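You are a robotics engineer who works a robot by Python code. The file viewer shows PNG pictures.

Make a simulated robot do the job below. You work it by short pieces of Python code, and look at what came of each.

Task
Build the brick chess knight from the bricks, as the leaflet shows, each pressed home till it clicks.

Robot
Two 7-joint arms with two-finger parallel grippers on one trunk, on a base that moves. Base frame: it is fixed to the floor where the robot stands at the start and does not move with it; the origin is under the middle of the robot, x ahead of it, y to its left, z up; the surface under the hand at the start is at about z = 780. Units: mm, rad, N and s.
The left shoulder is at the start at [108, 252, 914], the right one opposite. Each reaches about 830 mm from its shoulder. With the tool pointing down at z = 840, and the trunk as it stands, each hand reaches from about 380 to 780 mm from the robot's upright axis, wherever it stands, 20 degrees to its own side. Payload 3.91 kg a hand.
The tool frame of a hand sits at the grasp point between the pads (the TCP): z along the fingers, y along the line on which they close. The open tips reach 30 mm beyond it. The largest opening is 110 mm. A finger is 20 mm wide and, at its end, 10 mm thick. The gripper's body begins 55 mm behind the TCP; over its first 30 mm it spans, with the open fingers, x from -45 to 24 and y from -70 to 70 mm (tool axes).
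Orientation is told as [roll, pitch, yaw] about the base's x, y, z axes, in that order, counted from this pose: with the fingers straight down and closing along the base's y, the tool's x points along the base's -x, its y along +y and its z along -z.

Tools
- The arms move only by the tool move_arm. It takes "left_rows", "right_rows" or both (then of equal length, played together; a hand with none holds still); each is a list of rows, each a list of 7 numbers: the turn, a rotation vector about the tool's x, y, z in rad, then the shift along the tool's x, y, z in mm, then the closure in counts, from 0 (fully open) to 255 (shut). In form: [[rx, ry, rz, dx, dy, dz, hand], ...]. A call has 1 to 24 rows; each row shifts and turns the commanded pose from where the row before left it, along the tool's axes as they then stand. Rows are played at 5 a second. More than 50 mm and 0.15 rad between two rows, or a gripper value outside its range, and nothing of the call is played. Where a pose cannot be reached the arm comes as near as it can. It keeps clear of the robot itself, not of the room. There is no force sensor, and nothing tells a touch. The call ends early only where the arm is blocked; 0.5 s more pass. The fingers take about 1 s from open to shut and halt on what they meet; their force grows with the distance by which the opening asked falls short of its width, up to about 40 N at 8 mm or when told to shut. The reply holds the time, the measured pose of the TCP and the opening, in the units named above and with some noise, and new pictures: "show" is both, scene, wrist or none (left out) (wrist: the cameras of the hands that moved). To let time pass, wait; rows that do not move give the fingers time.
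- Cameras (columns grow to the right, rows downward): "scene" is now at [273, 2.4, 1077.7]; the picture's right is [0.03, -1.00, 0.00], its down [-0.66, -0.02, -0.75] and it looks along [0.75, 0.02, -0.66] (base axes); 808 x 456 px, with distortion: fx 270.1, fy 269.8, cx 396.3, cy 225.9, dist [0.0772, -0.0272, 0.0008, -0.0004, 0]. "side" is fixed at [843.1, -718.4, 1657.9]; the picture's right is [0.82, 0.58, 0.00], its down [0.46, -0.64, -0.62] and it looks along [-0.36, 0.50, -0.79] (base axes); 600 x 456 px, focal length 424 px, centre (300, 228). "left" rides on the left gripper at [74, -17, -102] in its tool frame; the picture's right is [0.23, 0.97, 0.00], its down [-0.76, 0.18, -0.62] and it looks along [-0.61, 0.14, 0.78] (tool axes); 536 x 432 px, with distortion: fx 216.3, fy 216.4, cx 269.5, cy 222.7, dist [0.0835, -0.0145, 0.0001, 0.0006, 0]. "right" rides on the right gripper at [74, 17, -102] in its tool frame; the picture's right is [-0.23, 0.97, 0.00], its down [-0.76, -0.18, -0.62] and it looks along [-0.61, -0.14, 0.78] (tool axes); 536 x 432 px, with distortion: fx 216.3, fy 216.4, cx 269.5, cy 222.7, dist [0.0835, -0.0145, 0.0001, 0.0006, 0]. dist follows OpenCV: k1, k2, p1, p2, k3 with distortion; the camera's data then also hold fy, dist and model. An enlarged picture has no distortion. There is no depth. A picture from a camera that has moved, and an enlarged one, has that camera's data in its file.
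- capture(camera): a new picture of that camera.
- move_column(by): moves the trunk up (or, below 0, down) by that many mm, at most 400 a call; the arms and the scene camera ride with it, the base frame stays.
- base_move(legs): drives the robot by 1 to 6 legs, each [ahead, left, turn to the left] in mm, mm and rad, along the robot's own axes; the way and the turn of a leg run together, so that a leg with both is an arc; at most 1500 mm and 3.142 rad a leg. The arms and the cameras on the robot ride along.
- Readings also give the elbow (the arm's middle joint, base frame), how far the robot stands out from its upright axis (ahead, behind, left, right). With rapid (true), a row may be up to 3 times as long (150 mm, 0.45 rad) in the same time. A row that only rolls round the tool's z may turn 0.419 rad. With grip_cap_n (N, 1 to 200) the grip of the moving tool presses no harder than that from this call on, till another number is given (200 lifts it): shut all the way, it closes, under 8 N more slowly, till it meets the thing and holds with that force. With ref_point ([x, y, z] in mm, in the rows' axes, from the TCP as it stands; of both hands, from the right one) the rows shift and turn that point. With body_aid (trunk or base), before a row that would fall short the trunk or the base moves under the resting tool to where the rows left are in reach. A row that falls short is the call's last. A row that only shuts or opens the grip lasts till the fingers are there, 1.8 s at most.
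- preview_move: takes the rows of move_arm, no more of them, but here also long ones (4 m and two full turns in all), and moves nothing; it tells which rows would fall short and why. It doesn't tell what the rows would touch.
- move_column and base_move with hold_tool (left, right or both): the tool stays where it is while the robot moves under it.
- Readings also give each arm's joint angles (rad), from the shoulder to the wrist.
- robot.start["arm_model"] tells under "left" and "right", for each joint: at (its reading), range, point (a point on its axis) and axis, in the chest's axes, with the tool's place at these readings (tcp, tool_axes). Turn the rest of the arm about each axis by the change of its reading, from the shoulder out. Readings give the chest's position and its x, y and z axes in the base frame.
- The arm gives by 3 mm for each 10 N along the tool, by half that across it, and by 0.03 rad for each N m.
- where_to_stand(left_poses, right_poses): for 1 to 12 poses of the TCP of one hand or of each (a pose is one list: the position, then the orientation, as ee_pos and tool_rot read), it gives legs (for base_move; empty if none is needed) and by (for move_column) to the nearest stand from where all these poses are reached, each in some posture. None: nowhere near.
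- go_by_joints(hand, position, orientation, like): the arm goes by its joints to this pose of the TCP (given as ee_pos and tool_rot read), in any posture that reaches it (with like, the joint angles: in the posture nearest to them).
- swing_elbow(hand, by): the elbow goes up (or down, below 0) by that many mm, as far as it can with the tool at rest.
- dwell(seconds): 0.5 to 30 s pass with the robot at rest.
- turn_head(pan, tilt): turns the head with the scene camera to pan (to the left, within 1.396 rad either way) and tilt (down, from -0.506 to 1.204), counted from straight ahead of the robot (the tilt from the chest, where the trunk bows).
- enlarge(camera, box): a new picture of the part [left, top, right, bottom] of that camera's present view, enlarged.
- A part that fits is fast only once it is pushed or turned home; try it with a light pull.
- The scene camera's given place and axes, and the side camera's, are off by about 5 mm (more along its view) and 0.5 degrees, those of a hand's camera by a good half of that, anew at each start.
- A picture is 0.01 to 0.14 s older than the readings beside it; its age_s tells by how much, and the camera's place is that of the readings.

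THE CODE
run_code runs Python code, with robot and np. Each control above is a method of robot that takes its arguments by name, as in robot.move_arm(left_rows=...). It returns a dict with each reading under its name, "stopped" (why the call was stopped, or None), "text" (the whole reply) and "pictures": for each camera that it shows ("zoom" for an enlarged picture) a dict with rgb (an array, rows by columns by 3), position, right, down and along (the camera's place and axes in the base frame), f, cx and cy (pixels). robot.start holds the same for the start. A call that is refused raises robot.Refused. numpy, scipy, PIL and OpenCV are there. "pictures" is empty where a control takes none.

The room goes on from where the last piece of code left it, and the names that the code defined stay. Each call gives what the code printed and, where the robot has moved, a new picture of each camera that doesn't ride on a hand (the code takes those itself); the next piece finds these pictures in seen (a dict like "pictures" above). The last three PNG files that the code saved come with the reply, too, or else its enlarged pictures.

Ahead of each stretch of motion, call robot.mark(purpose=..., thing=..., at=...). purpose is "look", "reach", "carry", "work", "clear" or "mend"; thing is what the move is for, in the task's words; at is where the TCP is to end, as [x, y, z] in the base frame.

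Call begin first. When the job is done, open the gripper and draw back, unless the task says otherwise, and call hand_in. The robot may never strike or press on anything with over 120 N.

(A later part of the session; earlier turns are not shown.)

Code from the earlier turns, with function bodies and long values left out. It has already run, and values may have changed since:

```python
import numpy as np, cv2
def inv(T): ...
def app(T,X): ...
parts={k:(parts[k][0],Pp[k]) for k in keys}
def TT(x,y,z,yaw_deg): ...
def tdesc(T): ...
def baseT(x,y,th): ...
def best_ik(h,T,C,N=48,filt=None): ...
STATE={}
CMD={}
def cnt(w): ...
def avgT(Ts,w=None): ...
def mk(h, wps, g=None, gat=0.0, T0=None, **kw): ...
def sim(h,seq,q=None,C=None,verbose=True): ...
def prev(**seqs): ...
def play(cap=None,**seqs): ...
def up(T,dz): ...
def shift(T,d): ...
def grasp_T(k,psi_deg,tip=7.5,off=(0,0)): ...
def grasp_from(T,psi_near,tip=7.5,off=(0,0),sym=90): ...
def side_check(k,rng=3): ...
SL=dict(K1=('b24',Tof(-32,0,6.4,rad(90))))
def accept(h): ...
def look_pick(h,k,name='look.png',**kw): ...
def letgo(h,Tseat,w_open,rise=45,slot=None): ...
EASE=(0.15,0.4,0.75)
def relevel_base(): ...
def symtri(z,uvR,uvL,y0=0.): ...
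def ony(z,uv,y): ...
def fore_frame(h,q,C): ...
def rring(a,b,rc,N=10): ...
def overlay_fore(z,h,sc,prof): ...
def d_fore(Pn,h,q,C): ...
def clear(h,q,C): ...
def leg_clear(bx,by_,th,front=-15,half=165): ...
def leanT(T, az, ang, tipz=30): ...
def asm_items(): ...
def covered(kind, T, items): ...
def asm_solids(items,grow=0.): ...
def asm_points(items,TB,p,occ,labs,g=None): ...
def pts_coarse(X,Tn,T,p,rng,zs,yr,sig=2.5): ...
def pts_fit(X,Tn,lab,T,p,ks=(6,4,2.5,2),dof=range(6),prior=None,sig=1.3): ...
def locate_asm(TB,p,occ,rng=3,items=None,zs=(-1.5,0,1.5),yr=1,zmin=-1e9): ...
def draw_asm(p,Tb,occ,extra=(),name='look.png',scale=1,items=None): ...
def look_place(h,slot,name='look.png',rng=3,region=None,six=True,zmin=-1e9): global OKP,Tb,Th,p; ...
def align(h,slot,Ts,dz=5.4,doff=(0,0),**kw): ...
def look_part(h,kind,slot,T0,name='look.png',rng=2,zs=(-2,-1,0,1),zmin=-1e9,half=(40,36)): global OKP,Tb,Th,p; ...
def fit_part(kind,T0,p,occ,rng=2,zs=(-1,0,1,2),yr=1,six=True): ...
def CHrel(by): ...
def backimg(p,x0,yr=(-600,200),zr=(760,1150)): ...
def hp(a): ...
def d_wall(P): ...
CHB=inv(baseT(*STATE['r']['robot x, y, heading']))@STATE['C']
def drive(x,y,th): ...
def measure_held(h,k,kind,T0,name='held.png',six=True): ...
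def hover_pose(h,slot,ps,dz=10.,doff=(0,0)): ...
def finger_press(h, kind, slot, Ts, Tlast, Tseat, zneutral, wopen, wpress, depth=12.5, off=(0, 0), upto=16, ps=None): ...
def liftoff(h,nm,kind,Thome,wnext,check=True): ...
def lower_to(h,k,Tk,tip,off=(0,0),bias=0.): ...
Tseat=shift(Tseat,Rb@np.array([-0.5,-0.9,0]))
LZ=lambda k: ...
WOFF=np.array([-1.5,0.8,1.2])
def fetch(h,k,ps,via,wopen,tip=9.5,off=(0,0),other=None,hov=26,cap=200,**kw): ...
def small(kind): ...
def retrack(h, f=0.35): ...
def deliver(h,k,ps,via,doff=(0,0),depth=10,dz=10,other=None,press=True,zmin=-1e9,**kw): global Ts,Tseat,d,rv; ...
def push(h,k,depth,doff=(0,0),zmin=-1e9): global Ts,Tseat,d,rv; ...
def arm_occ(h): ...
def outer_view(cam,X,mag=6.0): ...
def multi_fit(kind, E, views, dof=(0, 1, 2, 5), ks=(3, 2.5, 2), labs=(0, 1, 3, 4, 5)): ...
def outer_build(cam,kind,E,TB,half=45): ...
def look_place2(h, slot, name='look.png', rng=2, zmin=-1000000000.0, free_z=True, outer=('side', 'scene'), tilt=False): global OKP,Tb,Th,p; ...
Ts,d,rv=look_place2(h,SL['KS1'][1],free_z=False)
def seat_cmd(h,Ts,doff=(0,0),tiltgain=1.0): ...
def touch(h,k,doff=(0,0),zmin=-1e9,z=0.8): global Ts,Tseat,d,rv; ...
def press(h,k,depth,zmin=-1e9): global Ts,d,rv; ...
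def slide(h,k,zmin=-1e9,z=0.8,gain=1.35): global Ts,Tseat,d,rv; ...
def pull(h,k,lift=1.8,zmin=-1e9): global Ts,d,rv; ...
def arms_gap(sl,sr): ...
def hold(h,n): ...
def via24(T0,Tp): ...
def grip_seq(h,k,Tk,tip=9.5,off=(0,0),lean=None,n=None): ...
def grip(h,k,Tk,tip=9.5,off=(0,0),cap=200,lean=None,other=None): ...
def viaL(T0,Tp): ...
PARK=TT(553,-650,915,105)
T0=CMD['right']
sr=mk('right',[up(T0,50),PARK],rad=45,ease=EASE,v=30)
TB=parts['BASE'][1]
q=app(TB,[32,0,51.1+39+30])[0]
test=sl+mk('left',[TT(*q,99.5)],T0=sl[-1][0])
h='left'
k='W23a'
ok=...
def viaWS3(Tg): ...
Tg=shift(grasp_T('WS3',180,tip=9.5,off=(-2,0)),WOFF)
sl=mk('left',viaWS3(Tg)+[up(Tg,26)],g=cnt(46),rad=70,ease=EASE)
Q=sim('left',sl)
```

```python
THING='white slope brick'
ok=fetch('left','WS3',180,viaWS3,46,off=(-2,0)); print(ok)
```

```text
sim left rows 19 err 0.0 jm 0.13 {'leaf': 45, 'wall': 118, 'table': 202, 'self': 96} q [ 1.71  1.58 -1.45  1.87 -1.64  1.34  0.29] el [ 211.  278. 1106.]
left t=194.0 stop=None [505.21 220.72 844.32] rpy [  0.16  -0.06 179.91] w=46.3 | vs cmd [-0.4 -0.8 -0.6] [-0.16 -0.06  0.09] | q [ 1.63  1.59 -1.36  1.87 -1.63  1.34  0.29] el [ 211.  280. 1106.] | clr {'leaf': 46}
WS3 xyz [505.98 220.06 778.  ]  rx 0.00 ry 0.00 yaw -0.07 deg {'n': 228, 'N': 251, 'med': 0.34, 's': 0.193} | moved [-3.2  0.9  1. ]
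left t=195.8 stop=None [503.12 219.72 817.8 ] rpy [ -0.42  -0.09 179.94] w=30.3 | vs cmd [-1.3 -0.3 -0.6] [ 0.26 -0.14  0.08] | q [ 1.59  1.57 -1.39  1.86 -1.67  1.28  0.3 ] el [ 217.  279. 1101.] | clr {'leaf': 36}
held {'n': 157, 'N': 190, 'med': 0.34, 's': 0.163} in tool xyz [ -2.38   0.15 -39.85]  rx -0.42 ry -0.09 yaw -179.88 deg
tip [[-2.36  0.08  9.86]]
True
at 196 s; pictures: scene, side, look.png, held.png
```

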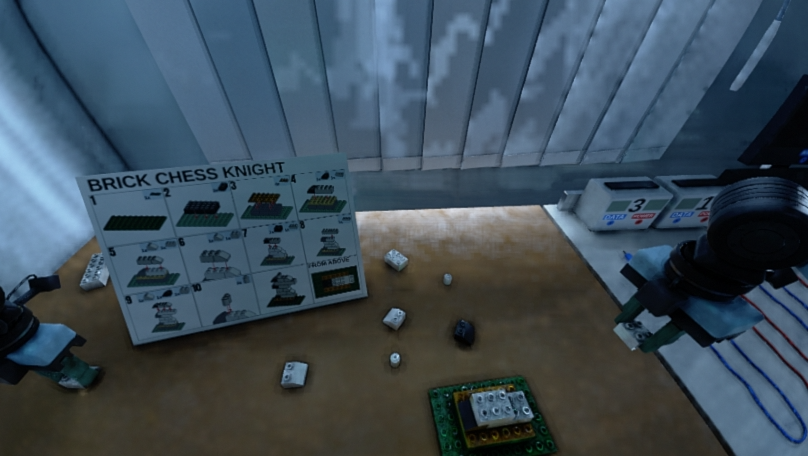

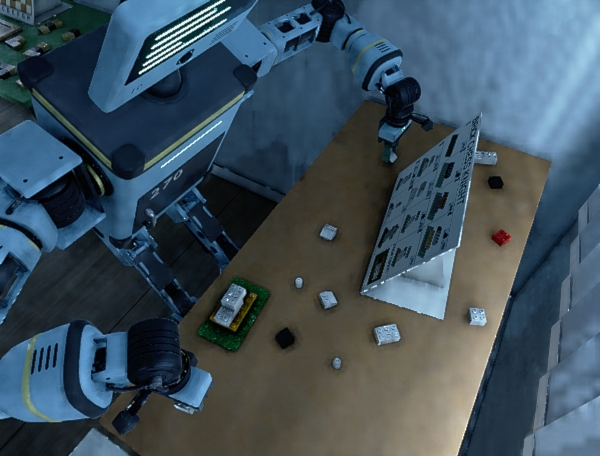

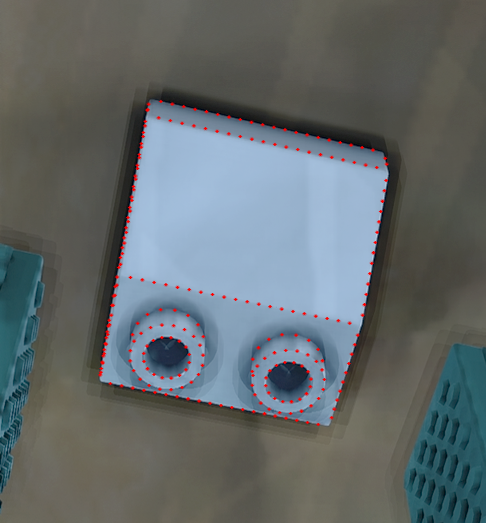

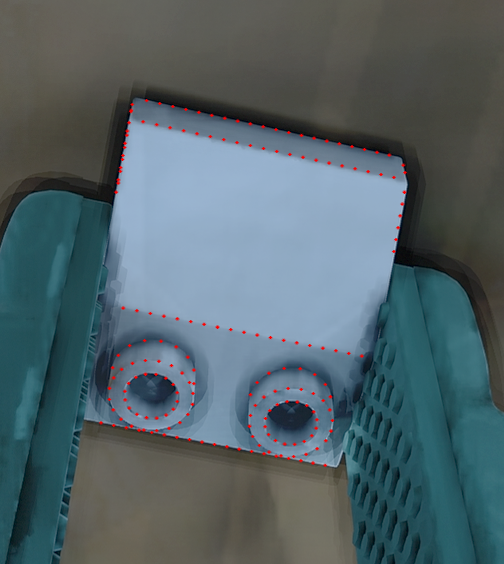

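```python
def align2(h,k,dz=5.4,doff=(0,0),zmin=-1e9,tiltgain=0.7):
    global Ts,d,rv,Tseat
    accept(h); Tseat=seat_cmd(h,Ts,doff,tiltgain=tiltgain)
    play(**{h:mk(h,[up(Tseat,dz)],v=4,ease=())})
    Ts,d,rv=look_place2(h,SL[k][1],free_z=False,zmin=zmin,rng=1.5)
    return OKP and np.abs(d[:2]-np.array(doff)).max()<1.1 and np.abs(rv).max()<1.0 and d[2]>3.9
def deliver2(h,k,ps,via,doff=(0,0),dz=10,other=None,zmin=-1e9,dry=False,lean=None,**kw):
    global Ts,d,rv,Tseat
    slot=SL[k][1]; big=np.array(doff)*3.0; Tp=hover_pose(h,slot,ps,dz=dz,doff=big); T0=CMD[h]
    seq=mk(h,list(via(T0,Tp))+[Tp],rad=55,ease=EASE,**kw); sim(h,seq)
    if dry: print([tuple(np.round(t[:3,3]).astype(int).tolist()) for t,g in seq]); return seq
    robot.mark(purpose='carry',thing=THING,at=[float(v) for v in np.round(hover_pose(h,slot,ps,dz=0)[:3,3])])
    seqs={h:seq}
    if other: seqs.update(other)
    r=play(**seqs)
    if r['stopped']: return False
    retrack(h)
    Ts,d,rv=look_place2(h,slot,free_z=True,zmin=zmin,rng=3)
    if not(OKP and np.abs(d[:2]-big).max()<4 and np.abs(rv).max()<1.6): print('CHECK'); return False
    return align2(h,k,doff=np.array(doff)*0.5,zmin=zmin)
def viaL2(T0,Tp):
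    A=up(T0,58); A[:3,3]+=[-4,-4,0]; M1=avgT([T0,Tp],[0.85,0.15]); M1[:3,3]=[482,125,897]; M2=avgT([T0,Tp],[0.25,0.75]); M2[:3,3]=[478,-260,Tp[2,3]+38]
    B=up(Tp,42); B[:3,3]+=parts['BASE'][1][:3,0]*3
    return [A,M1,M2,B]
sl=deliver2('left','WS3',99,viaL2,doff=(1,0),dry=True); arms_gap(sl,hold('right',1)); prev(left=sl)
```

```text
sim left rows 22 err 0.0 jm 0.13 {'leaf': 38, 'wall': 118, 'table': 182, 'self': 85} q [ 1.86 -0.25 -1.51  1.54 -1.79  1.68  0.36] el [ 496. -164. 1044.]
[(504, 219, 823), (503, 218, 840), (499, 207, 868), (491, 171, 886), (485, 130, 894), (482, 93, 898), (481, 53, 901), (481, 11, 903), (480, -31, 905), (480, -72, 908), (480, -114, 910), (479, -156, 912), (479, -198, 914), (478, -239, 916), (477, -281, 918), (475, -322, 919), (473, -364, 920), (471, -406, 920), (469, -448, 919), (468, -471, 903), (468, -470, 886), (468, -470, 880)]
 sim left rows 22 err 0.0 jm 0.13 {'leaf': 38, 'wall': 118, 'table': 182, 'self': 85} q [ 1.86 -0.25 -1.51  1.54 -1.79  1.68  0.36] el [ 496. -164. 1044.]
 sim right rows 1 err 0.0 jm 0.39 {'leaf': 426, 'wall': 456, 'table': 256, 'self': 232} q [ 1.91  1.22 -1.39  2.08  1.53 -1.62 -0.98] el [ 329. -862. 1092.]
 arms gap 52
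 preview: every row is in reach
at 196 s; pictures: scene, side
```

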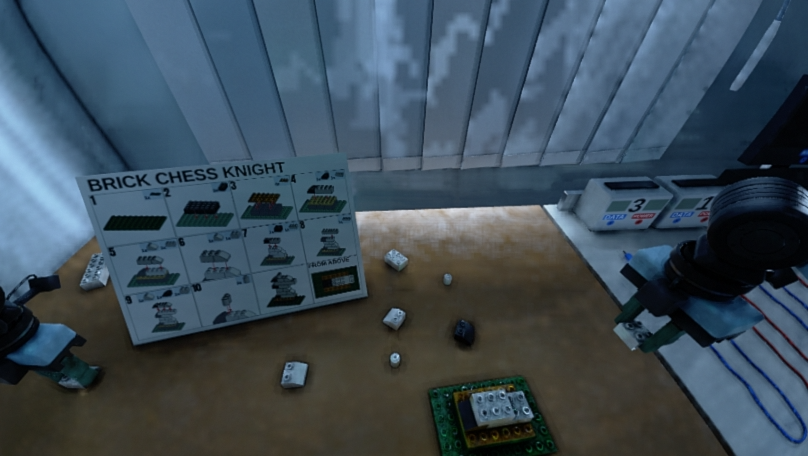

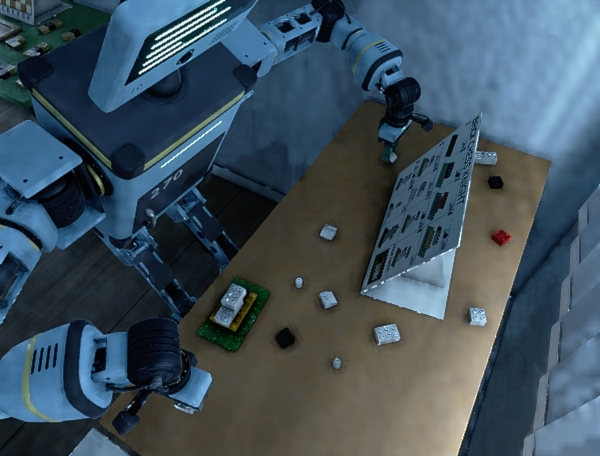

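```python
ok=deliver2('left','WS3',99,viaL2,doff=(1,0)); print(ok)
```

```text
sim left rows 22 err 0.0 jm 0.13 {'leaf': 38, 'wall': 118, 'table': 182, 'self': 85} q [ 1.86 -0.25 -1.51  1.54 -1.79  1.68  0.36] el [ 496. -164. 1044.]
left t=200.7 stop=None [ 466.29 -469.92  879.96] rpy [-0.55 -0.2  99.78] w=30.3 | vs cmd [-0.3  1.5 -0.3] [ 0.13 -0.12  0.05] | q [ 1.91 -0.24 -1.55  1.54 -1.74  1.63  0.38] el [ 499. -162. 1058.] | clr {}
build xyz [ 463.09 -437.9   779.28]  rx -0.01 ry -0.06 yaw -80.10 deg {'n': 736, 'N': 750, 'med': 0.4, 's': 0.151} | part pts [147, 60, 29] slip [0.24 0.03 0.33]
ERR in plate frame [ 2.63 -2.1  10.02] rot deg [ 0.14  0.17 -0.13]
left t=201.4 stop=None [ 468.82 -468.19  875.06] rpy [-0.57 -0.24 99.8 ] w=30.3 | vs cmd [0.7 0.3 0. ] [ 0.2  -0.23  0.15] | q [ 1.9  -0.24 -1.56  1.54 -1.75  1.63  0.38] el [ 501. -161. 1054.] | clr {}
build xyz [ 463.52 -438.17  779.54]  rx 0.01 ry -0.08 yaw -80.09 deg {'n': 642, 'N': 706, 'med': 0.49, 's': 0.132} | part pts [142] slip [0.   0.01 0.  ]
ERR in plate frame [1.02 0.35 4.84] rot deg [ 0.13  0.23 -0.11]
True
at 201 s; pictures: scene, side, look.png
```

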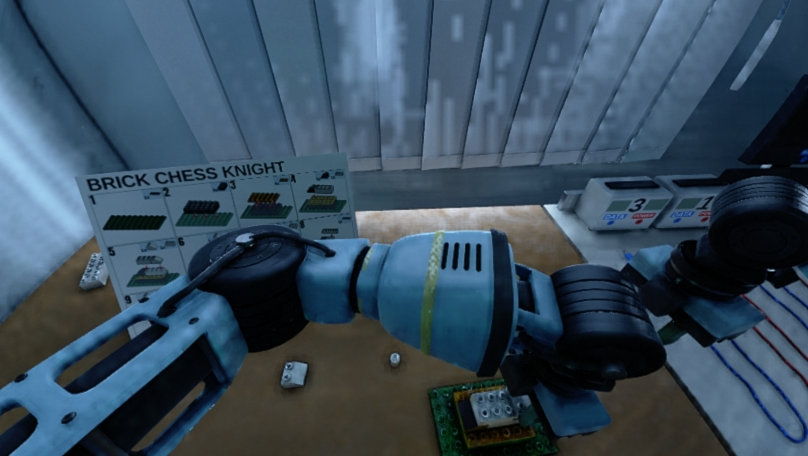

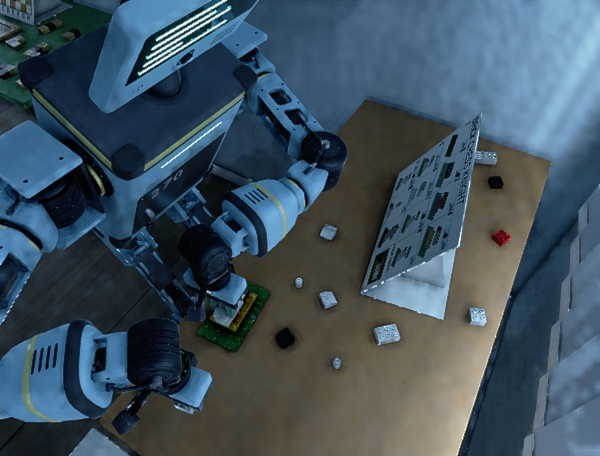

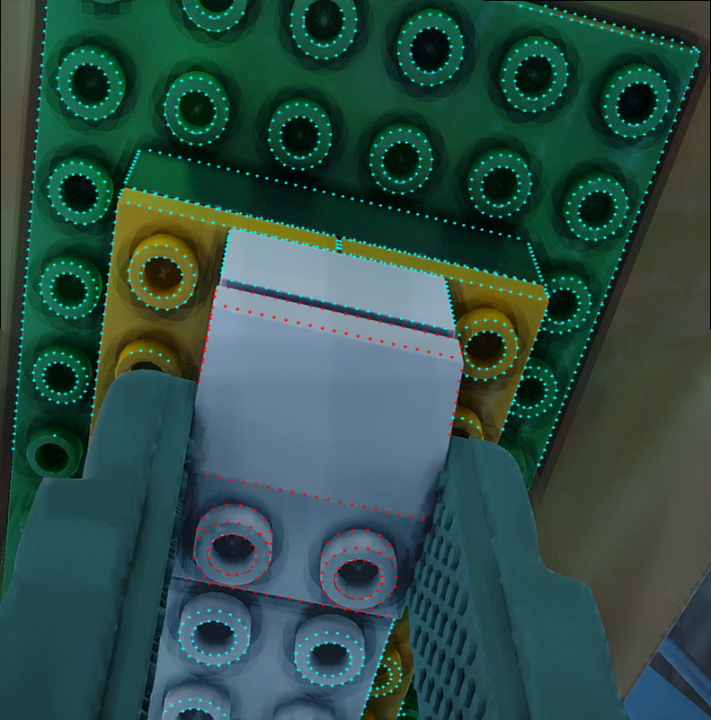

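```python
h='left'; k='WS3'
ok=touch(h,k,doff=(0.1,0)); print('touch',ok)
if ok:
    ok=press(h,k,10); print('press',ok)
    if ok:
        ok=pull(h,k,1.4); print('pull',ok)
```

```text
left t=202.4 stop=None [ 468.99 -466.73  872.7 ] rpy [-0.57 -0.13 99.84] w=30.3 | vs cmd [ 0.3 -0.4 -1.7] [ 0.25 -0.21  0.22] | q [ 1.9  -0.23 -1.56  1.55 -1.75  1.62  0.38] el [ 498. -162. 1053.] | clr {}
build xyz [ 464.22 -437.73  778.83]  rx -0.00 ry -0.13 yaw -80.00 deg {'n': 681, 'N': 708, 'med': 0.44, 's': 0.164} | part pts [145] slip [0.01 0.02 0.  ]
ERR in plate frame [ 0.06 -0.05  3.17] rot deg [ 0.15  0.17 -0.09]
touch True
left t=203.3 stop=None [ 469.21 -466.77  868.58] rpy [-0.59 -0.04 99.93] w=30.3 | vs cmd [ 0.4 -0.7 -8.3] [ 0.28 -0.12  0.12] | q [ 1.89 -0.23 -1.57  1.54 -1.76  1.62  0.37] el [ 500. -160. 1050.] | clr {}
build xyz [ 464.41 -437.82  777.95]  rx -0.01 ry -0.13 yaw -79.92 deg {'n': 648, 'N': 681, 'med': 0.44, 's': 0.156} | part pts [134] slip [ 0.07  0.01 -0.  ]
ERR in plate frame [ 0.14 -0.03 -0.06] rot deg [ 0.18  0.08 -0.11]
press True
left t=204.2 stop=None [ 469.   -466.31  869.12] rpy [-0.2  -0.11 99.79] w=30.3 | vs cmd [-0.1 -0.5  2.5] [-0.12 -0.19  0.26] | q [ 1.9  -0.23 -1.56  1.54 -1.75  1.62  0.37] el [ 501. -160. 1054.] | clr {}
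build xyz [ 463.83 -437.35  778.48]  rx -0.20 ry -0.10 yaw -80.06 deg {'n': 661, 'N': 693, 'med': 0.39, 's': 0.16} | part pts [140] slip [-0.01 -0.02 -0.  ]
ERR in plate frame [ 0.13 -0.06 -0.04] rot deg [-0.03  0.12  0.03]
plate rose 0.5, gap change 0.02
pull True
at 204 s; pictures: scene, side, look.png
```

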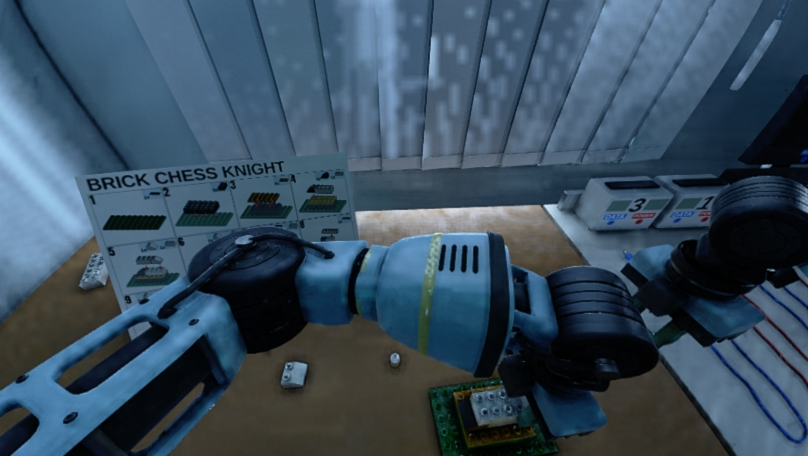

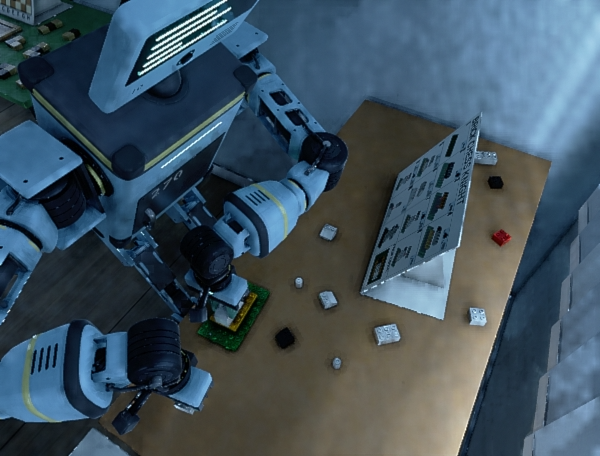

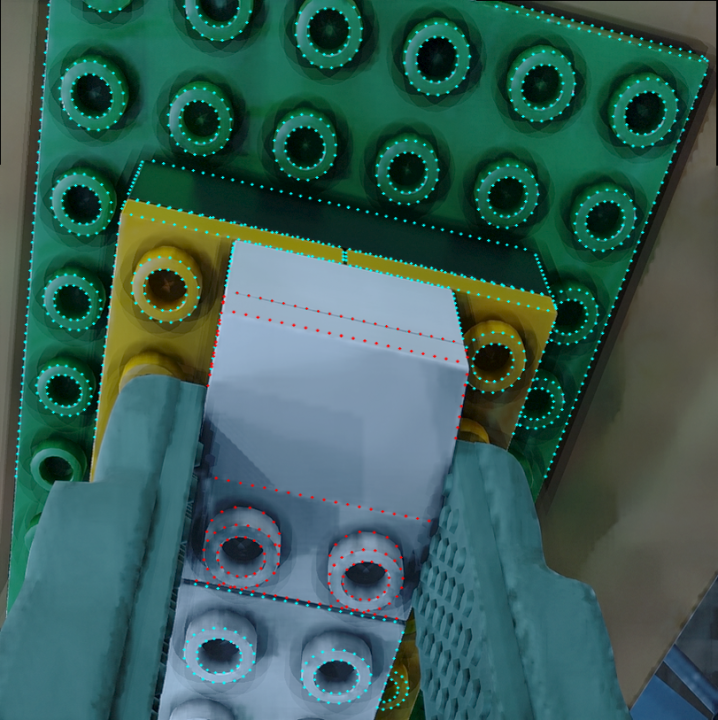

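```python
accept('left'); letgo('left',Tseat,44,rise=38); relevel_base()
side_check('WS1')
Tg=shift(grasp_T('WS1',95,tip=9.5,off=(-2,0)),WOFF); T0=CMD['left']
M1=avgT([T0,Tg],[0.6,0.4]); M1[2,3]=907; M3=up(Tg,62); M3[:3,3]+=[-1,-8,0]
sl=mk('left',[M1,M3,up(Tg,26)],g=cnt(46),rad=70,ease=EASE); print([tuple(np.round(t[:3,3]).astype(int).tolist()) for t,g in sl])
def viaR(T0,Tp):
    B=up(Tp,28); M=avgT([T0,Tp],[0.5,0.5]); M[2,3]=B[2,3]+2
    return [M,B]
sr=deliver2('right','W22a',99,viaR,dry=True)
sr=hold('right',3)+sr
arms_gap(sl,sr); prev(left=sl,right=sr)
```

```text
left t=205.8 stop=None [ 468.42 -466.17  906.9 ] rpy [-0.19 -0.08 99.87] w=44.4 | vs cmd [-0.4  0.1  1.1] [-0.12 -0.16  0.18] | q [ 1.95 -0.23 -1.5   1.56 -1.7   1.67  0.38] el [ 502. -163. 1071.] | clr {}
side WS1 xyz [ 514.35 -129.21  777.  ]  rx 0.00 ry 0.00 yaw -85.09 deg {'n': 234, 'N': 252, 'med': 0.25, 'g': {}, 's': 0.216} moved [-0.1  0.1  0. ]
[(469, -460, 908), (472, -443, 908), (476, -412, 908), (481, -369, 907), (487, -327, 905), (492, -285, 900), (498, -243, 895), (503, -202, 889), (508, -160, 881), (512, -133, 866), (513, -128, 850), (513, -127, 844)]
 sim right rows 10 err 0.0 jm 0.17 {'leaf': 271, 'wall': 458, 'table': 228, 'self': 81} q [ 1.91  0.62 -1.48  2.34  1.47 -1.66 -0.04] el [ 473. -729. 1064.]
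[(551, -644, 916), (545, -630, 917), (534, -602, 921), (519, -564, 925), (504, -527, 927), (489, -490, 927), (474, -452, 926), (463, -425, 919), (461, -422, 904), (461, -422, 898)]
 sim left rows 12 err 0.0 jm 0.19 {'leaf': 112, 'wall': 246, 'table': 196, 'self': 94} q [ 1.82  0.83 -1.53  2.22 -1.81  1.55 -0.1 ] el [ 427.  170. 1046.]
 sim right rows 13 err 0.0 jm 0.17 {'leaf': 271, 'wall': 456, 'table': 228, 'self': 81} q [ 1.91  0.62 -1.48  2.34  1.47 -1.66 -0.04] el [ 473. -729. 1064.]
 arms gap 62
 preview: every row is in reach
at 206 s; pictures: scene, side, 930_zoom.png
```

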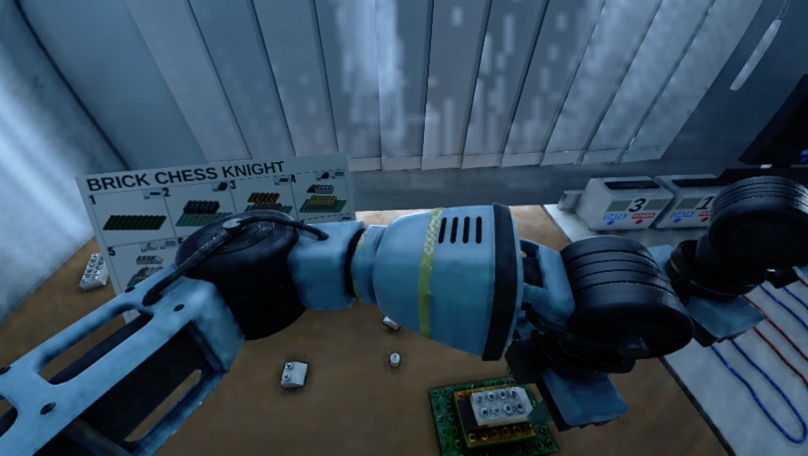

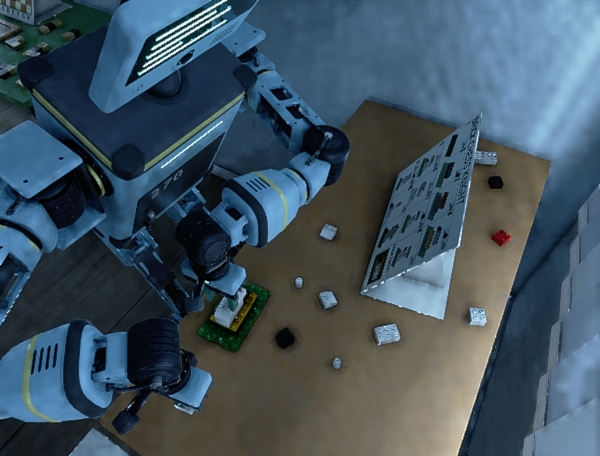

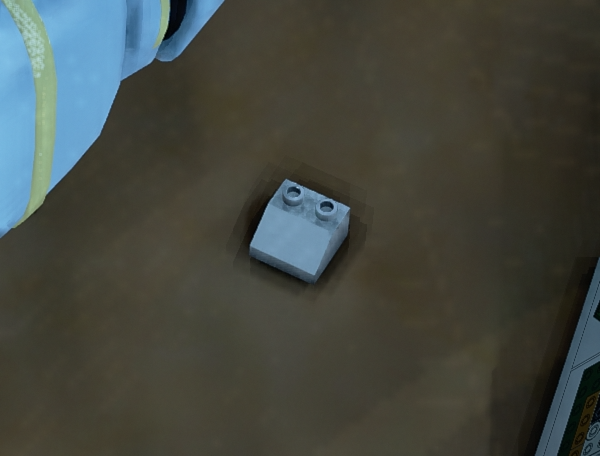

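```python
def deliver2(h,k,ps,via,doff=(0,0),dz=10,other=None,zmin=-1e9,dry=False,delay=0,**kw):
    global Ts,d,rv,Tseat
    slot=SL[k][1]; big=np.array(doff)*3.0; Tp=hover_pose(h,slot,ps,dz=dz,doff=big); T0=CMD[h]
    seq=hold(h,delay)+mk(h,list(via(T0,Tp))+[Tp],rad=55,ease=EASE,**kw); sim(h,seq)
    if dry: print([tuple(np.round(t[:3,3]).astype(int).tolist()) for t,g in seq]); return seq
    robot.mark(purpose='carry',thing=THING,at=[float(v) for v in np.round(hover_pose(h,slot,ps,dz=0)[:3,3])])
    seqs={h:seq}
    if other: seqs.update(other)
    r=play(**seqs)
    if r['stopped']: return False
    retrack(h)
    Ts,d,rv=look_place2(h,slot,free_z=True,zmin=zmin,rng=3)
    if not(OKP and np.abs(d[:2]-big).max()<4 and np.abs(rv).max()<1.6): print('CHECK'); return False
    return align2(h,k,doff=np.array(doff)*0.5,zmin=zmin)
THING='white 2x2 brick'
ok=deliver2('right','W22a',99,viaR,delay=3,other={'left':sl}); print(ok)
```

```text
sim right rows 13 err 0.0 jm 0.17 {'leaf': 271, 'wall': 456, 'table': 228, 'self': 81} q [ 1.91  0.62 -1.48  2.34  1.47 -1.66 -0.04] el [ 473. -729. 1064.]
right t=208.8 stop=None [ 460.86 -420.51  898.33] rpy [  0.29  -0.17 100.3 ] w=30.4 | vs cmd [-1.2  0.1 -0. ] [-0.23 -0.14 -0.02] | q [ 1.9   0.62 -1.48  2.33  1.46 -1.66 -0.05] el [ 472. -728. 1064.] | clr {}
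left t=208.8 stop=None [ 511.77 -125.56  843.46] rpy [-0.19 -0.06 95.15] w=46.7 | vs cmd [-1.   0.9  0.2] [ 0.19 -0.06 -0.15] | q [ 1.81  0.83 -1.54  2.21 -1.81  1.55 -0.1 ] el [ 423.  171. 1050.] | clr {}
build xyz [ 464.01 -438.46  779.61]  rx 0.06 ry -0.09 yaw -80.12 deg {'n': 591, 'N': 655, 'med': 0.5, 's': 0.127} | part pts [201, 75, 48] slip [-0.1  -0.14  0.38]
ERR in plate frame [-2.14 -0.27  9.5 ] rot deg [-0.29  0.23  0.23]
right t=209.5 stop=None [ 460.9  -422.57  894.06] rpy [-0.3  -0.12 99.91] w=30.4 | vs cmd [-0.8  0.5  0.2] [ 0.23 -0.2   0.15] | q [ 1.89  0.63 -1.49  2.34  1.44 -1.66 -0.04] el [ 471. -732. 1063.] | clr {}
build xyz [ 463.78 -438.22  778.88]  rx 0.00 ry -0.02 yaw -80.08 deg {'n': 550, 'N': 620, 'med': 0.47, 's': 0.15} | part pts [198] slip [ 0.16 -0.05  0.  ]
ERR in plate frame [0.14 0.09 5.94] rot deg [ 0.35  0.11 -0.24]
True
at 210 s; pictures: scene, side, look.png
```

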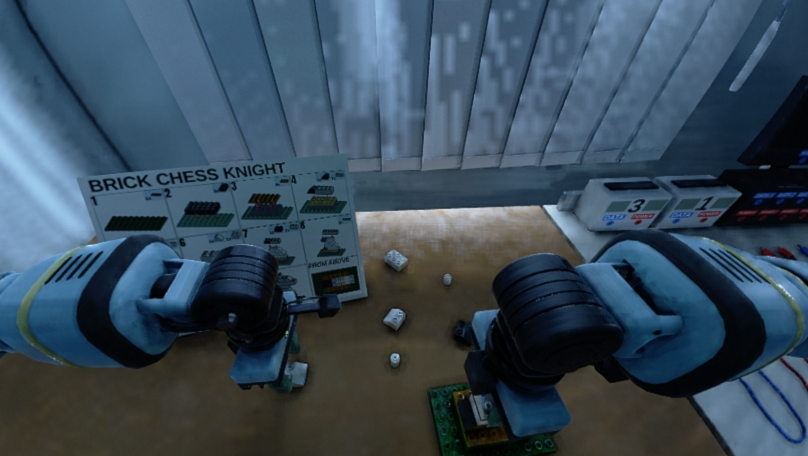

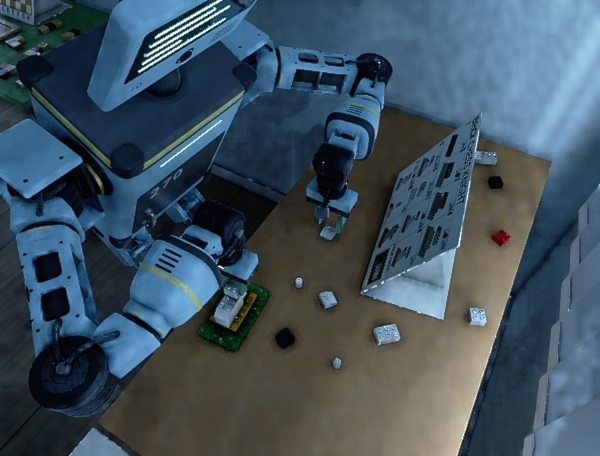

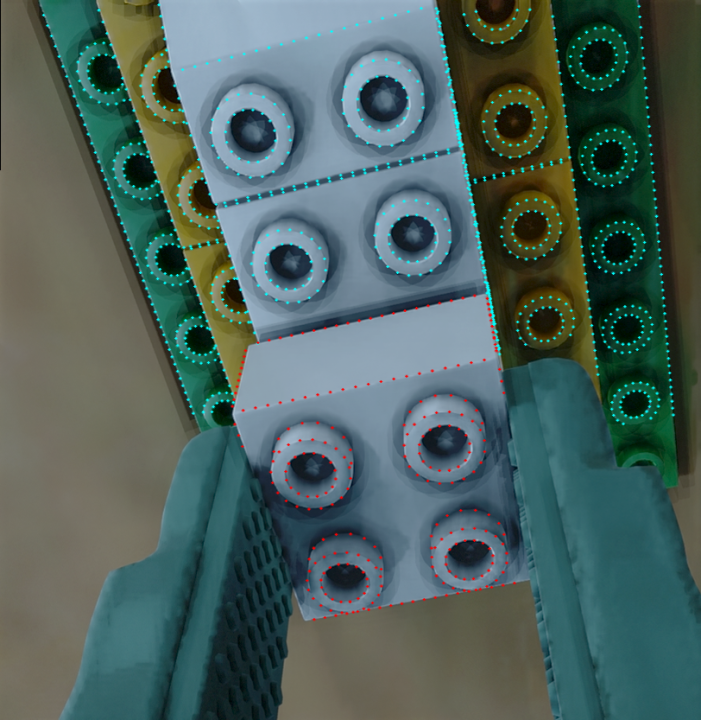

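```python
h='right'; k='W22a'
ok=touch(h,k); print('touch',ok)
if ok:
    ok=press(h,k,10); print('press',ok)
    if ok:
        ok=pull(h,k,1.4); print('pull',ok)
```

```text
right t=210.5 stop=None [ 461.64 -422.2   891.67] rpy [ -0.02   0.16 100.16] w=30.4 | vs cmd [-0.9 -0.3 -2.6] [0.1  0.04 0.14] | q [ 1.89  0.63 -1.49  2.33  1.44 -1.66 -0.05] el [ 472. -731. 1060.] | clr {}
build xyz [ 464.53 -438.25  779.29]  rx 0.07 ry -0.06 yaw -80.05 deg {'n': 549, 'N': 600, 'med': 0.47, 's': 0.147} | part pts [205] slip [-0.14 -0.    0.  ]
ERR in plate frame [-0.   -0.09  3.16] rot deg [ 0.01 -0.13 -0.17]
touch True
right t=211.5 stop=None [ 461.58 -422.91  888.29] rpy [  0.04   0.01 100.22] w=30.4 | vs cmd [ -0.2  -0.1 -10. ] [ 0.04 -0.11  0.07] | q [ 1.88  0.63 -1.5   2.33  1.43 -1.65 -0.06] el [ 470. -732. 1057.] | clr {}
build xyz [ 464.27 -438.87  779.19]  rx 0.01 ry -0.02 yaw -80.02 deg {'n': 500, 'N': 582, 'med': 0.5, 's': 0.124} | part pts [210] slip [-0.03  0.09  0.  ]
ERR in plate frame [-0.13 -0.05 -0.14] rot deg [ 0.02 -0.02 -0.09]
press True
right t=212.2 stop=None [ 461.4  -423.14  887.84] rpy [  0.06   0.05 100.17] w=30.4 | vs cmd [-0.   0.1  1.7] [ 0.01 -0.07  0.12] | q [ 1.88  0.63 -1.49  2.33  1.43 -1.65 -0.05] el [ 471. -727. 1057.] | clr {}
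build xyz [ 464.08 -439.14  778.64]  rx -0.07 ry -0.08 yaw -80.07 deg {'n': 540, 'N': 589, 'med': 0.43, 's': 0.151} | part pts [203] slip [ 0.06 -0.07 -0.  ]
ERR in plate frame [-0.   -0.09 -0.02] rot deg [ 0.07 -0.   -0.19]
plate rose -0.6, gap change 0.12
pull True
at 212 s; pictures: scene, side, look.png
```

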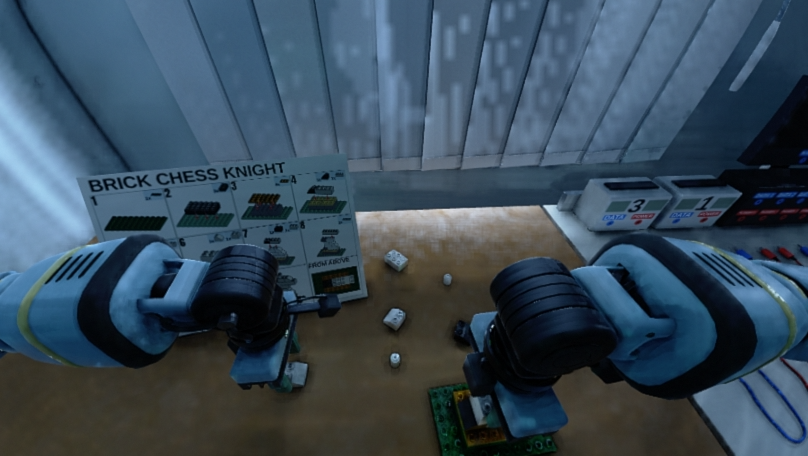

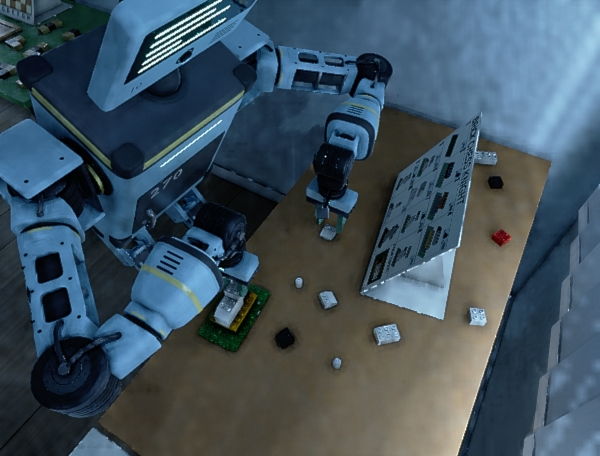

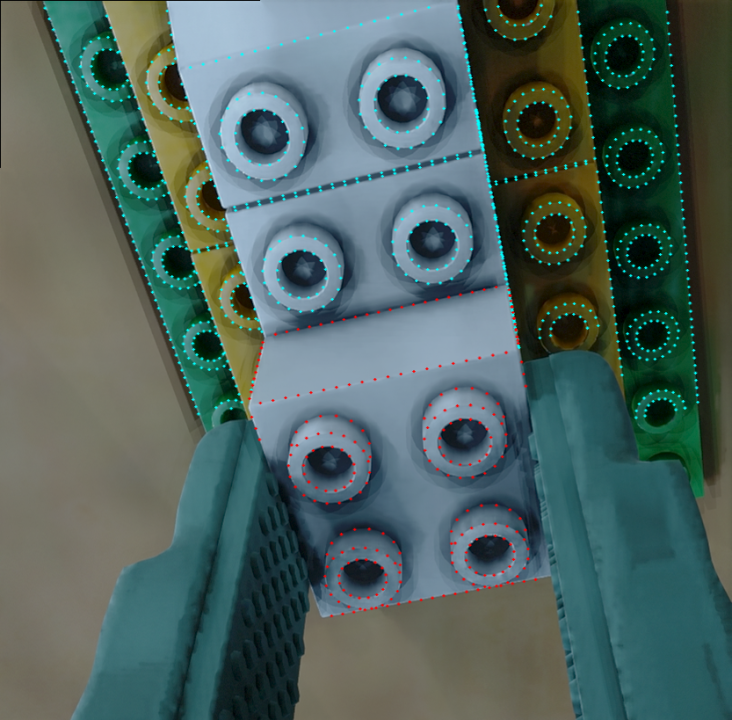

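```python
import time
t0=time.time()
nf=lambda q:q[1]<2.2
res=[]
for bx in(160,210,260):
  for by in(-160,-110,-60,-10):
    for th in(-0.15,0,0.15):
        if leg_clear(bx,by,th)<40: continue
        C=baseT(bx,by,th)@CHB; row=[]
        for ps in(126.8,216.8):
            s,q,c=best_ik('left',shift(grasp_T('K22',ps,tip=9.5),WOFF),C,N=24); row.append(round(float(s),2))
        s,q,c=best_ik('left',shift(grasp_T('W26',208.3,tip=9.5),WOFF),C,N=24); row.append(round(float(s),2))
        for ps in(47.5,227.5):
            s,q,c=best_ik('right',shift(grasp_T('W23b',ps,tip=9.5),WOFF),C,N=24); row.append(round(float(s),2))
        print(bx,by,th,row)
print(time.time()-t0)
```

```text
160 -160 -0.15 [0.39, 0.39, 0.54, 0.18, 0.19]
160 -160 0 [0.3, 0.3, 0.5, 0.18, 0.19]
160 -160 0.15 [-9.0, -9.0, 0.6, 0.18, 0.19]
160 -110 -0.15 [0.5, 0.5, 0.37, 0.19, 0.19]
160 -110 0 [0.43, 0.43, 0.3, 0.18, 0.19]
160 -110 0.15 [0.25, 0.25, 0.36, 0.18, 0.19]
160 -60 -0.15 [0.35, 0.35, 0.22, 0.19, 0.19]
160 -60 0 [0.54, 0.54, 0.25, 0.18, 0.19]
160 -60 0.15 [0.39, 0.39, 0.21, 0.18, 0.19]
160 -10 -0.15 [0.2, 0.2, 0.21, 0.19, 0.19]
160 -10 0 [0.32, 0.32, 0.11, 0.18, 0.19]
160 -10 0.15 [0.49, 0.49, 0.09, 0.19, 0.19]
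210 -160 -0.15 [0.48, 0.48, 0.5, 0.18, 0.19]
210 -160 0 [0.44, 0.44, 0.4, 0.18, 0.19]
210 -160 0.15 [0.37, 0.37, 0.42, 0.18, 0.19]
210 -110 -0.15 [0.43, 0.43, 0.32, 0.18, 0.19]
210 -110 0 [0.54, 0.54, 0.28, 0.18, 0.19]
210 -110 0.15 [0.48, 0.48, 0.19, 0.18, 0.19]
210 -60 -0.15 [0.3, 0.3, 0.2, 0.18, 0.19]
210 -60 0 [0.23, 0.23, 0.13, 0.18, 0.19]
210 -60 0.15 [0.48, 0.48, 0.09, 0.19, 0.19]
210 -10 -0.15 [0.1, 0.1, 0.17, 0.18, 0.19]
210 -10 0 [0.12, 0.12, 0.13, 0.18, 0.19]
210 -10 0.15 [0.28, 0.28, 0.02, 0.19, 0.19]
260 -160 -0.15 [0.52, 0.52, 0.45, 0.18, 0.19]
260 -160 0 [0.53, 0.53, 0.43, 0.19, 0.19]
260 -160 0.15 [0.48, 0.48, 0.34, 0.19, 0.19]
260 -110 -0.15 [0.4, 0.4, 0.32, 0.18, 0.19]
260 -110 0 [0.29, 0.29, 0.25, 0.18, 0.19]
260 -110 0.15 [0.44, 0.44, 0.11, 0.19, 0.19]
260 -60 -0.15 [0.19, 0.19, 0.21, 0.18, 0.19]
260 -60 0 [0.14, 0.14, 0.16, 0.18, 0.19]
260 -60 0.15 [0.24, 0.24, 0.1, 0.19, 0.19]
260 -10 -0.15 [0.06, 0.06, 0.21, 0.18, 0.19]
260 -10 0 [0.05, 0.05, 0.09, 0.19, 0.19]
260 -10 0.15 [0.11, 0.11, -0.44, 0.19, 0.19]
15.150859594345093
at 212 s; pictures: none, as the robot has not moved
```

```python
THING='white 2x2 brick'
accept('right'); letgo('right',Tseat,44,rise=38); relevel_base()
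TkL,pL=look_pick('left','WS1'); print(pL['ok'])
A1=(200,-165,0.0); Hb=STATE['r']['robot x, y, heading']; DA=baseT(*A1)@inv(baseT(*Hb))
Tg=shift(grasp_T('W23b',47.5,tip=9.5),WOFF)
PRE=inv(DA)@shift(Tg,[0,-32,75]); print(tdesc(PRE))
T0=CMD['right']; M=avgT([T0,PRE],[0.5,0.5]); M[:3,3]+=[0,-25,10]
sr=mk('right',[M,PRE],g=cnt(46),rad=70,ease=EASE); Qr=sim('right',sr); print([tuple(np.round(t[:3,3]).astype(int).tolist()) for t,g in sr])
TB=parts['BASE'][1]; Tq=TT(*app(TB,[14,0,70.3+40+10])[0],99.5)
tl=mk('left',[up(CMD['left'],80),up(Tq,30),Tq])
arms_gap(hold('left',len(sr))+tl,sr); prev(right=sr)
```

```text
right t=213.9 stop=None [ 461.06 -424.07  924.88] rpy [  0.     0.06 100.21] w=44.1 | vs cmd [0.8 0.6 1.2] [ 0.07 -0.06  0.08] | q [ 1.97  0.63 -1.45  2.35  1.55 -1.68 -0.04] el [ 473. -733. 1085.] | clr {'self': 75}
WS1 xyz [ 512.92 -127.86  776.94]  rx 0.00 ry 0.00 yaw -85.05 deg {'n': 209, 'N': 252, 'med': 0.35, 's': 0.17} | moved [-1.5  1.5 -0.1]
True
[ 688.51 -463.66  892.7 ] rpy [ 0.    0.   47.61]
 sim right rows 11 err 0.0 jm 0.18 {'leaf': 216, 'wall': 319, 'table': 238, 'self': 78} q [ 1.95  0.52 -1.46  1.5   1.46 -1.61  0.14] el [ 490. -700. 1074.]
[(466, -425, 926), (478, -430, 925), (500, -439, 924), (530, -450, 922), (560, -459, 919), (590, -464, 915), (620, -466, 909), (650, -465, 902), (672, -464, 897), (684, -464, 894), (689, -464, 893)]
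 sim left rows 23 err 0.0 jm 0.21 {'leaf': 112, 'wall': 245, 'table': 196, 'self': 79} q [ 1.97 -0.19 -1.54  1.62 -1.67  1.63  0.4 ] el [ 507. -147. 1075.]
 sim right rows 11 err 0.0 jm 0.18 {'leaf': 216, 'wall': 319, 'table': 238, 'self': 78} q [ 1.95  0.52 -1.46  1.5   1.46 -1.61  0.14] el [ 490. -700. 1074.]
 arms gap 65
 preview: every row is in reach
at 214 s; pictures: scene, side, look.png
```

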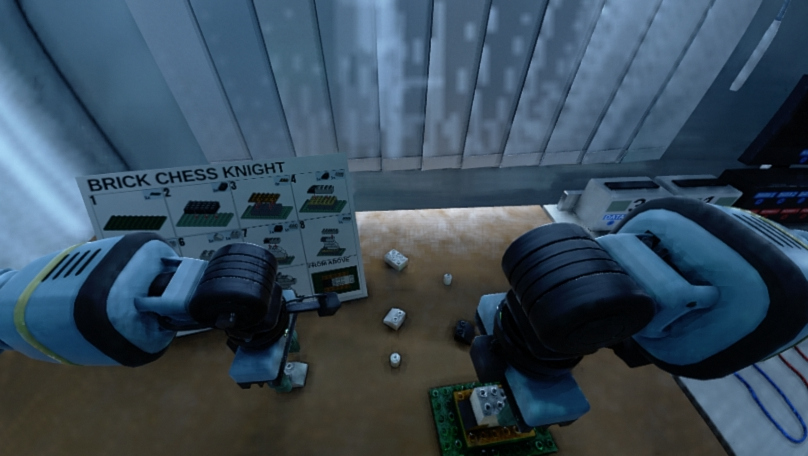

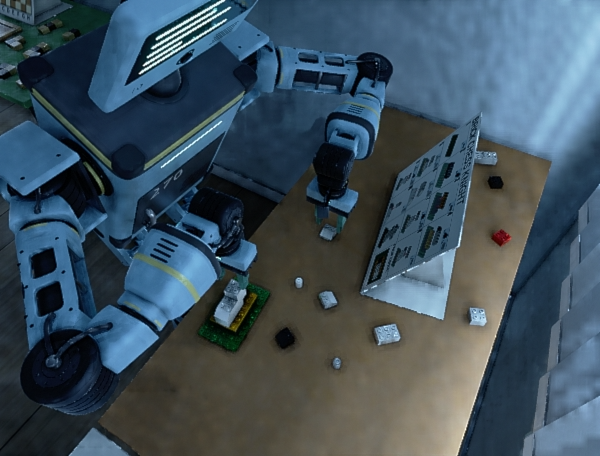

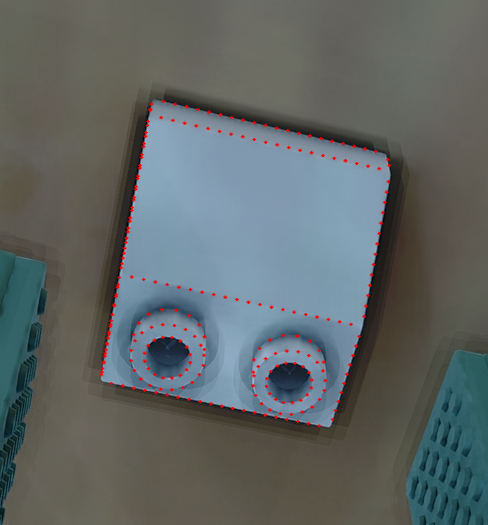

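```python
THING='white slope brick'
robot.mark(purpose='reach',thing=THING,at=[float(v) for v in np.round(grasp_from(TkL,95,tip=10,off=(-2,0))[:3,3])])
ok=grip('left','WS1',TkL,tip=10.2,off=(-2,0)); print(ok)
def viaL3(T0,Tp):
    A=up(T0,62); M2=avgT([T0,Tp],[0.35,0.65]); M2[2,3]=Tp[2,3]+38
    B=up(Tp,42); B[:3,3]+=parts['BASE'][1][:3,0]*3
    return [A,M2,B]
sl=deliver2('left','WS1',99,viaL3,doff=(1,0),dry=True); g_=arms_gap(sl,sr); t=prev(left=sl,right=sr)
if ok and g_>40 and 'every row' in t:
    ok=deliver2('left','WS1',99,viaL3,doff=(1,0),other={'right':sr}); print(ok)
```

```text
left t=215.7 stop=None [ 513.54 -126.78  815.89] rpy [ 0.33 -0.07 94.73] w=30.4 | vs cmd [ 0.9 -0.9  1.2] [-0.07 -0.12  0.11] | q [ 1.77  0.82 -1.57  2.18 -1.87  1.51 -0.12] el [ 425.  169. 1035.] | clr {}
held {'n': 149, 'N': 188, 'med': 0.35, 's': 0.153} in tool xyz [ -1.53  -0.04 -38.55]  rx 0.33 ry -0.07 yaw 179.97 deg
tip [[-1.52  0.01  8.56]]
True
 sim left rows 14 err 0.0 jm 0.19 {'leaf': 101, 'wall': 246, 'table': 178, 'self': 72} q [ 1.95 -0.2  -1.53  1.6  -1.68  1.64  0.39] el [ 506. -150. 1071.]
[(513, -126, 823), (513, -126, 839), (512, -132, 868), (507, -165, 889), (502, -203, 899), (497, -242, 910), (491, -280, 920), (486, -318, 929), (481, -357, 935), (476, -397, 937), (471, -436, 936), (468, -458, 919), (467, -457, 904), (467, -456, 898)]
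 sim left rows 14 err 0.0 jm 0.19 {'leaf': 101, 'wall': 246, 'table': 178, 'self': 72} q [ 1.95 -0.2  -1.53  1.6  -1.68  1.64  0.39] el [ 506. -150. 1071.]
 sim right rows 11 err 0.0 jm 0.18 {'leaf': 216, 'wall': 319, 'table': 238, 'self': 77} q [ 1.95  0.52 -1.46  1.5   1.46 -1.61  0.14] el [ 490. -700. 1074.]
 arms gap 59
 preview: every row is in reach
 sim left rows 14 err 0.0 jm 0.19 {'leaf': 101, 'wall': 246, 'table': 178, 'self': 72} q [ 1.95 -0.2  -1.53  1.6  -1.68  1.64  0.39] el [ 506. -150. 1071.]
left t=219.0 stop=None [ 466.69 -456.74  897.56] rpy [ 0.08 -0.14 99.92] w=30.4 | vs cmd [ 0.3  0.6 -0. ] [ 0.24 -0.07  0.04] | q [ 1.96 -0.2  -1.54  1.59 -1.68  1.63  0.39] el [ 506. -154. 1071.] | clr {}
right t=219.0 stop=None [ 688.55 -463.91  890.9 ] rpy [ 0.21 -0.   47.61] w=46.3 | vs cmd [ 0.2 -0.2  1.8] [-0.21 -0.    0.  ] | q [ 1.94  0.52 -1.44  1.5   1.45 -1.62  0.13] el [ 492. -699. 1070.] | clr {}
build xyz [ 463.37 -437.77  778.92]  rx 0.09 ry 0.01 yaw -80.07 deg {'n': 633, 'N': 679, 'med': 0.44, 's': 0.138} | part pts [136, 59] slip [0.13 0.11 0.17]
ERR in plate frame [4.81 0.21 9.96] rot deg [0.15 0.06 0.15]
left t=219.7 stop=None [ 465.55 -451.68  892.15] rpy [ 0.1  -0.16 99.97] w=30.4 | vs cmd [-0.7  0.5  0.9] [ 0.24 -0.11 -0.18] | q [ 1.95 -0.19 -1.55  1.62 -1.69  1.63  0.4 ] el [ 508. -146. 1068.] | clr {}
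build xyz [ 463.58 -437.8   777.87]  rx 0.04 ry 0.00 yaw -80.01 deg {'n': 635, 'N': 685, 'med': 0.48, 's': 0.127} | part pts [142] slip [ 0.   -0.07  0.  ]
ERR in plate frame [-0.43 -0.4   5.59] rot deg [ 0.18  0.09 -0.17]
True
at 220 s; pictures: scene, side, held.png, look.png
```

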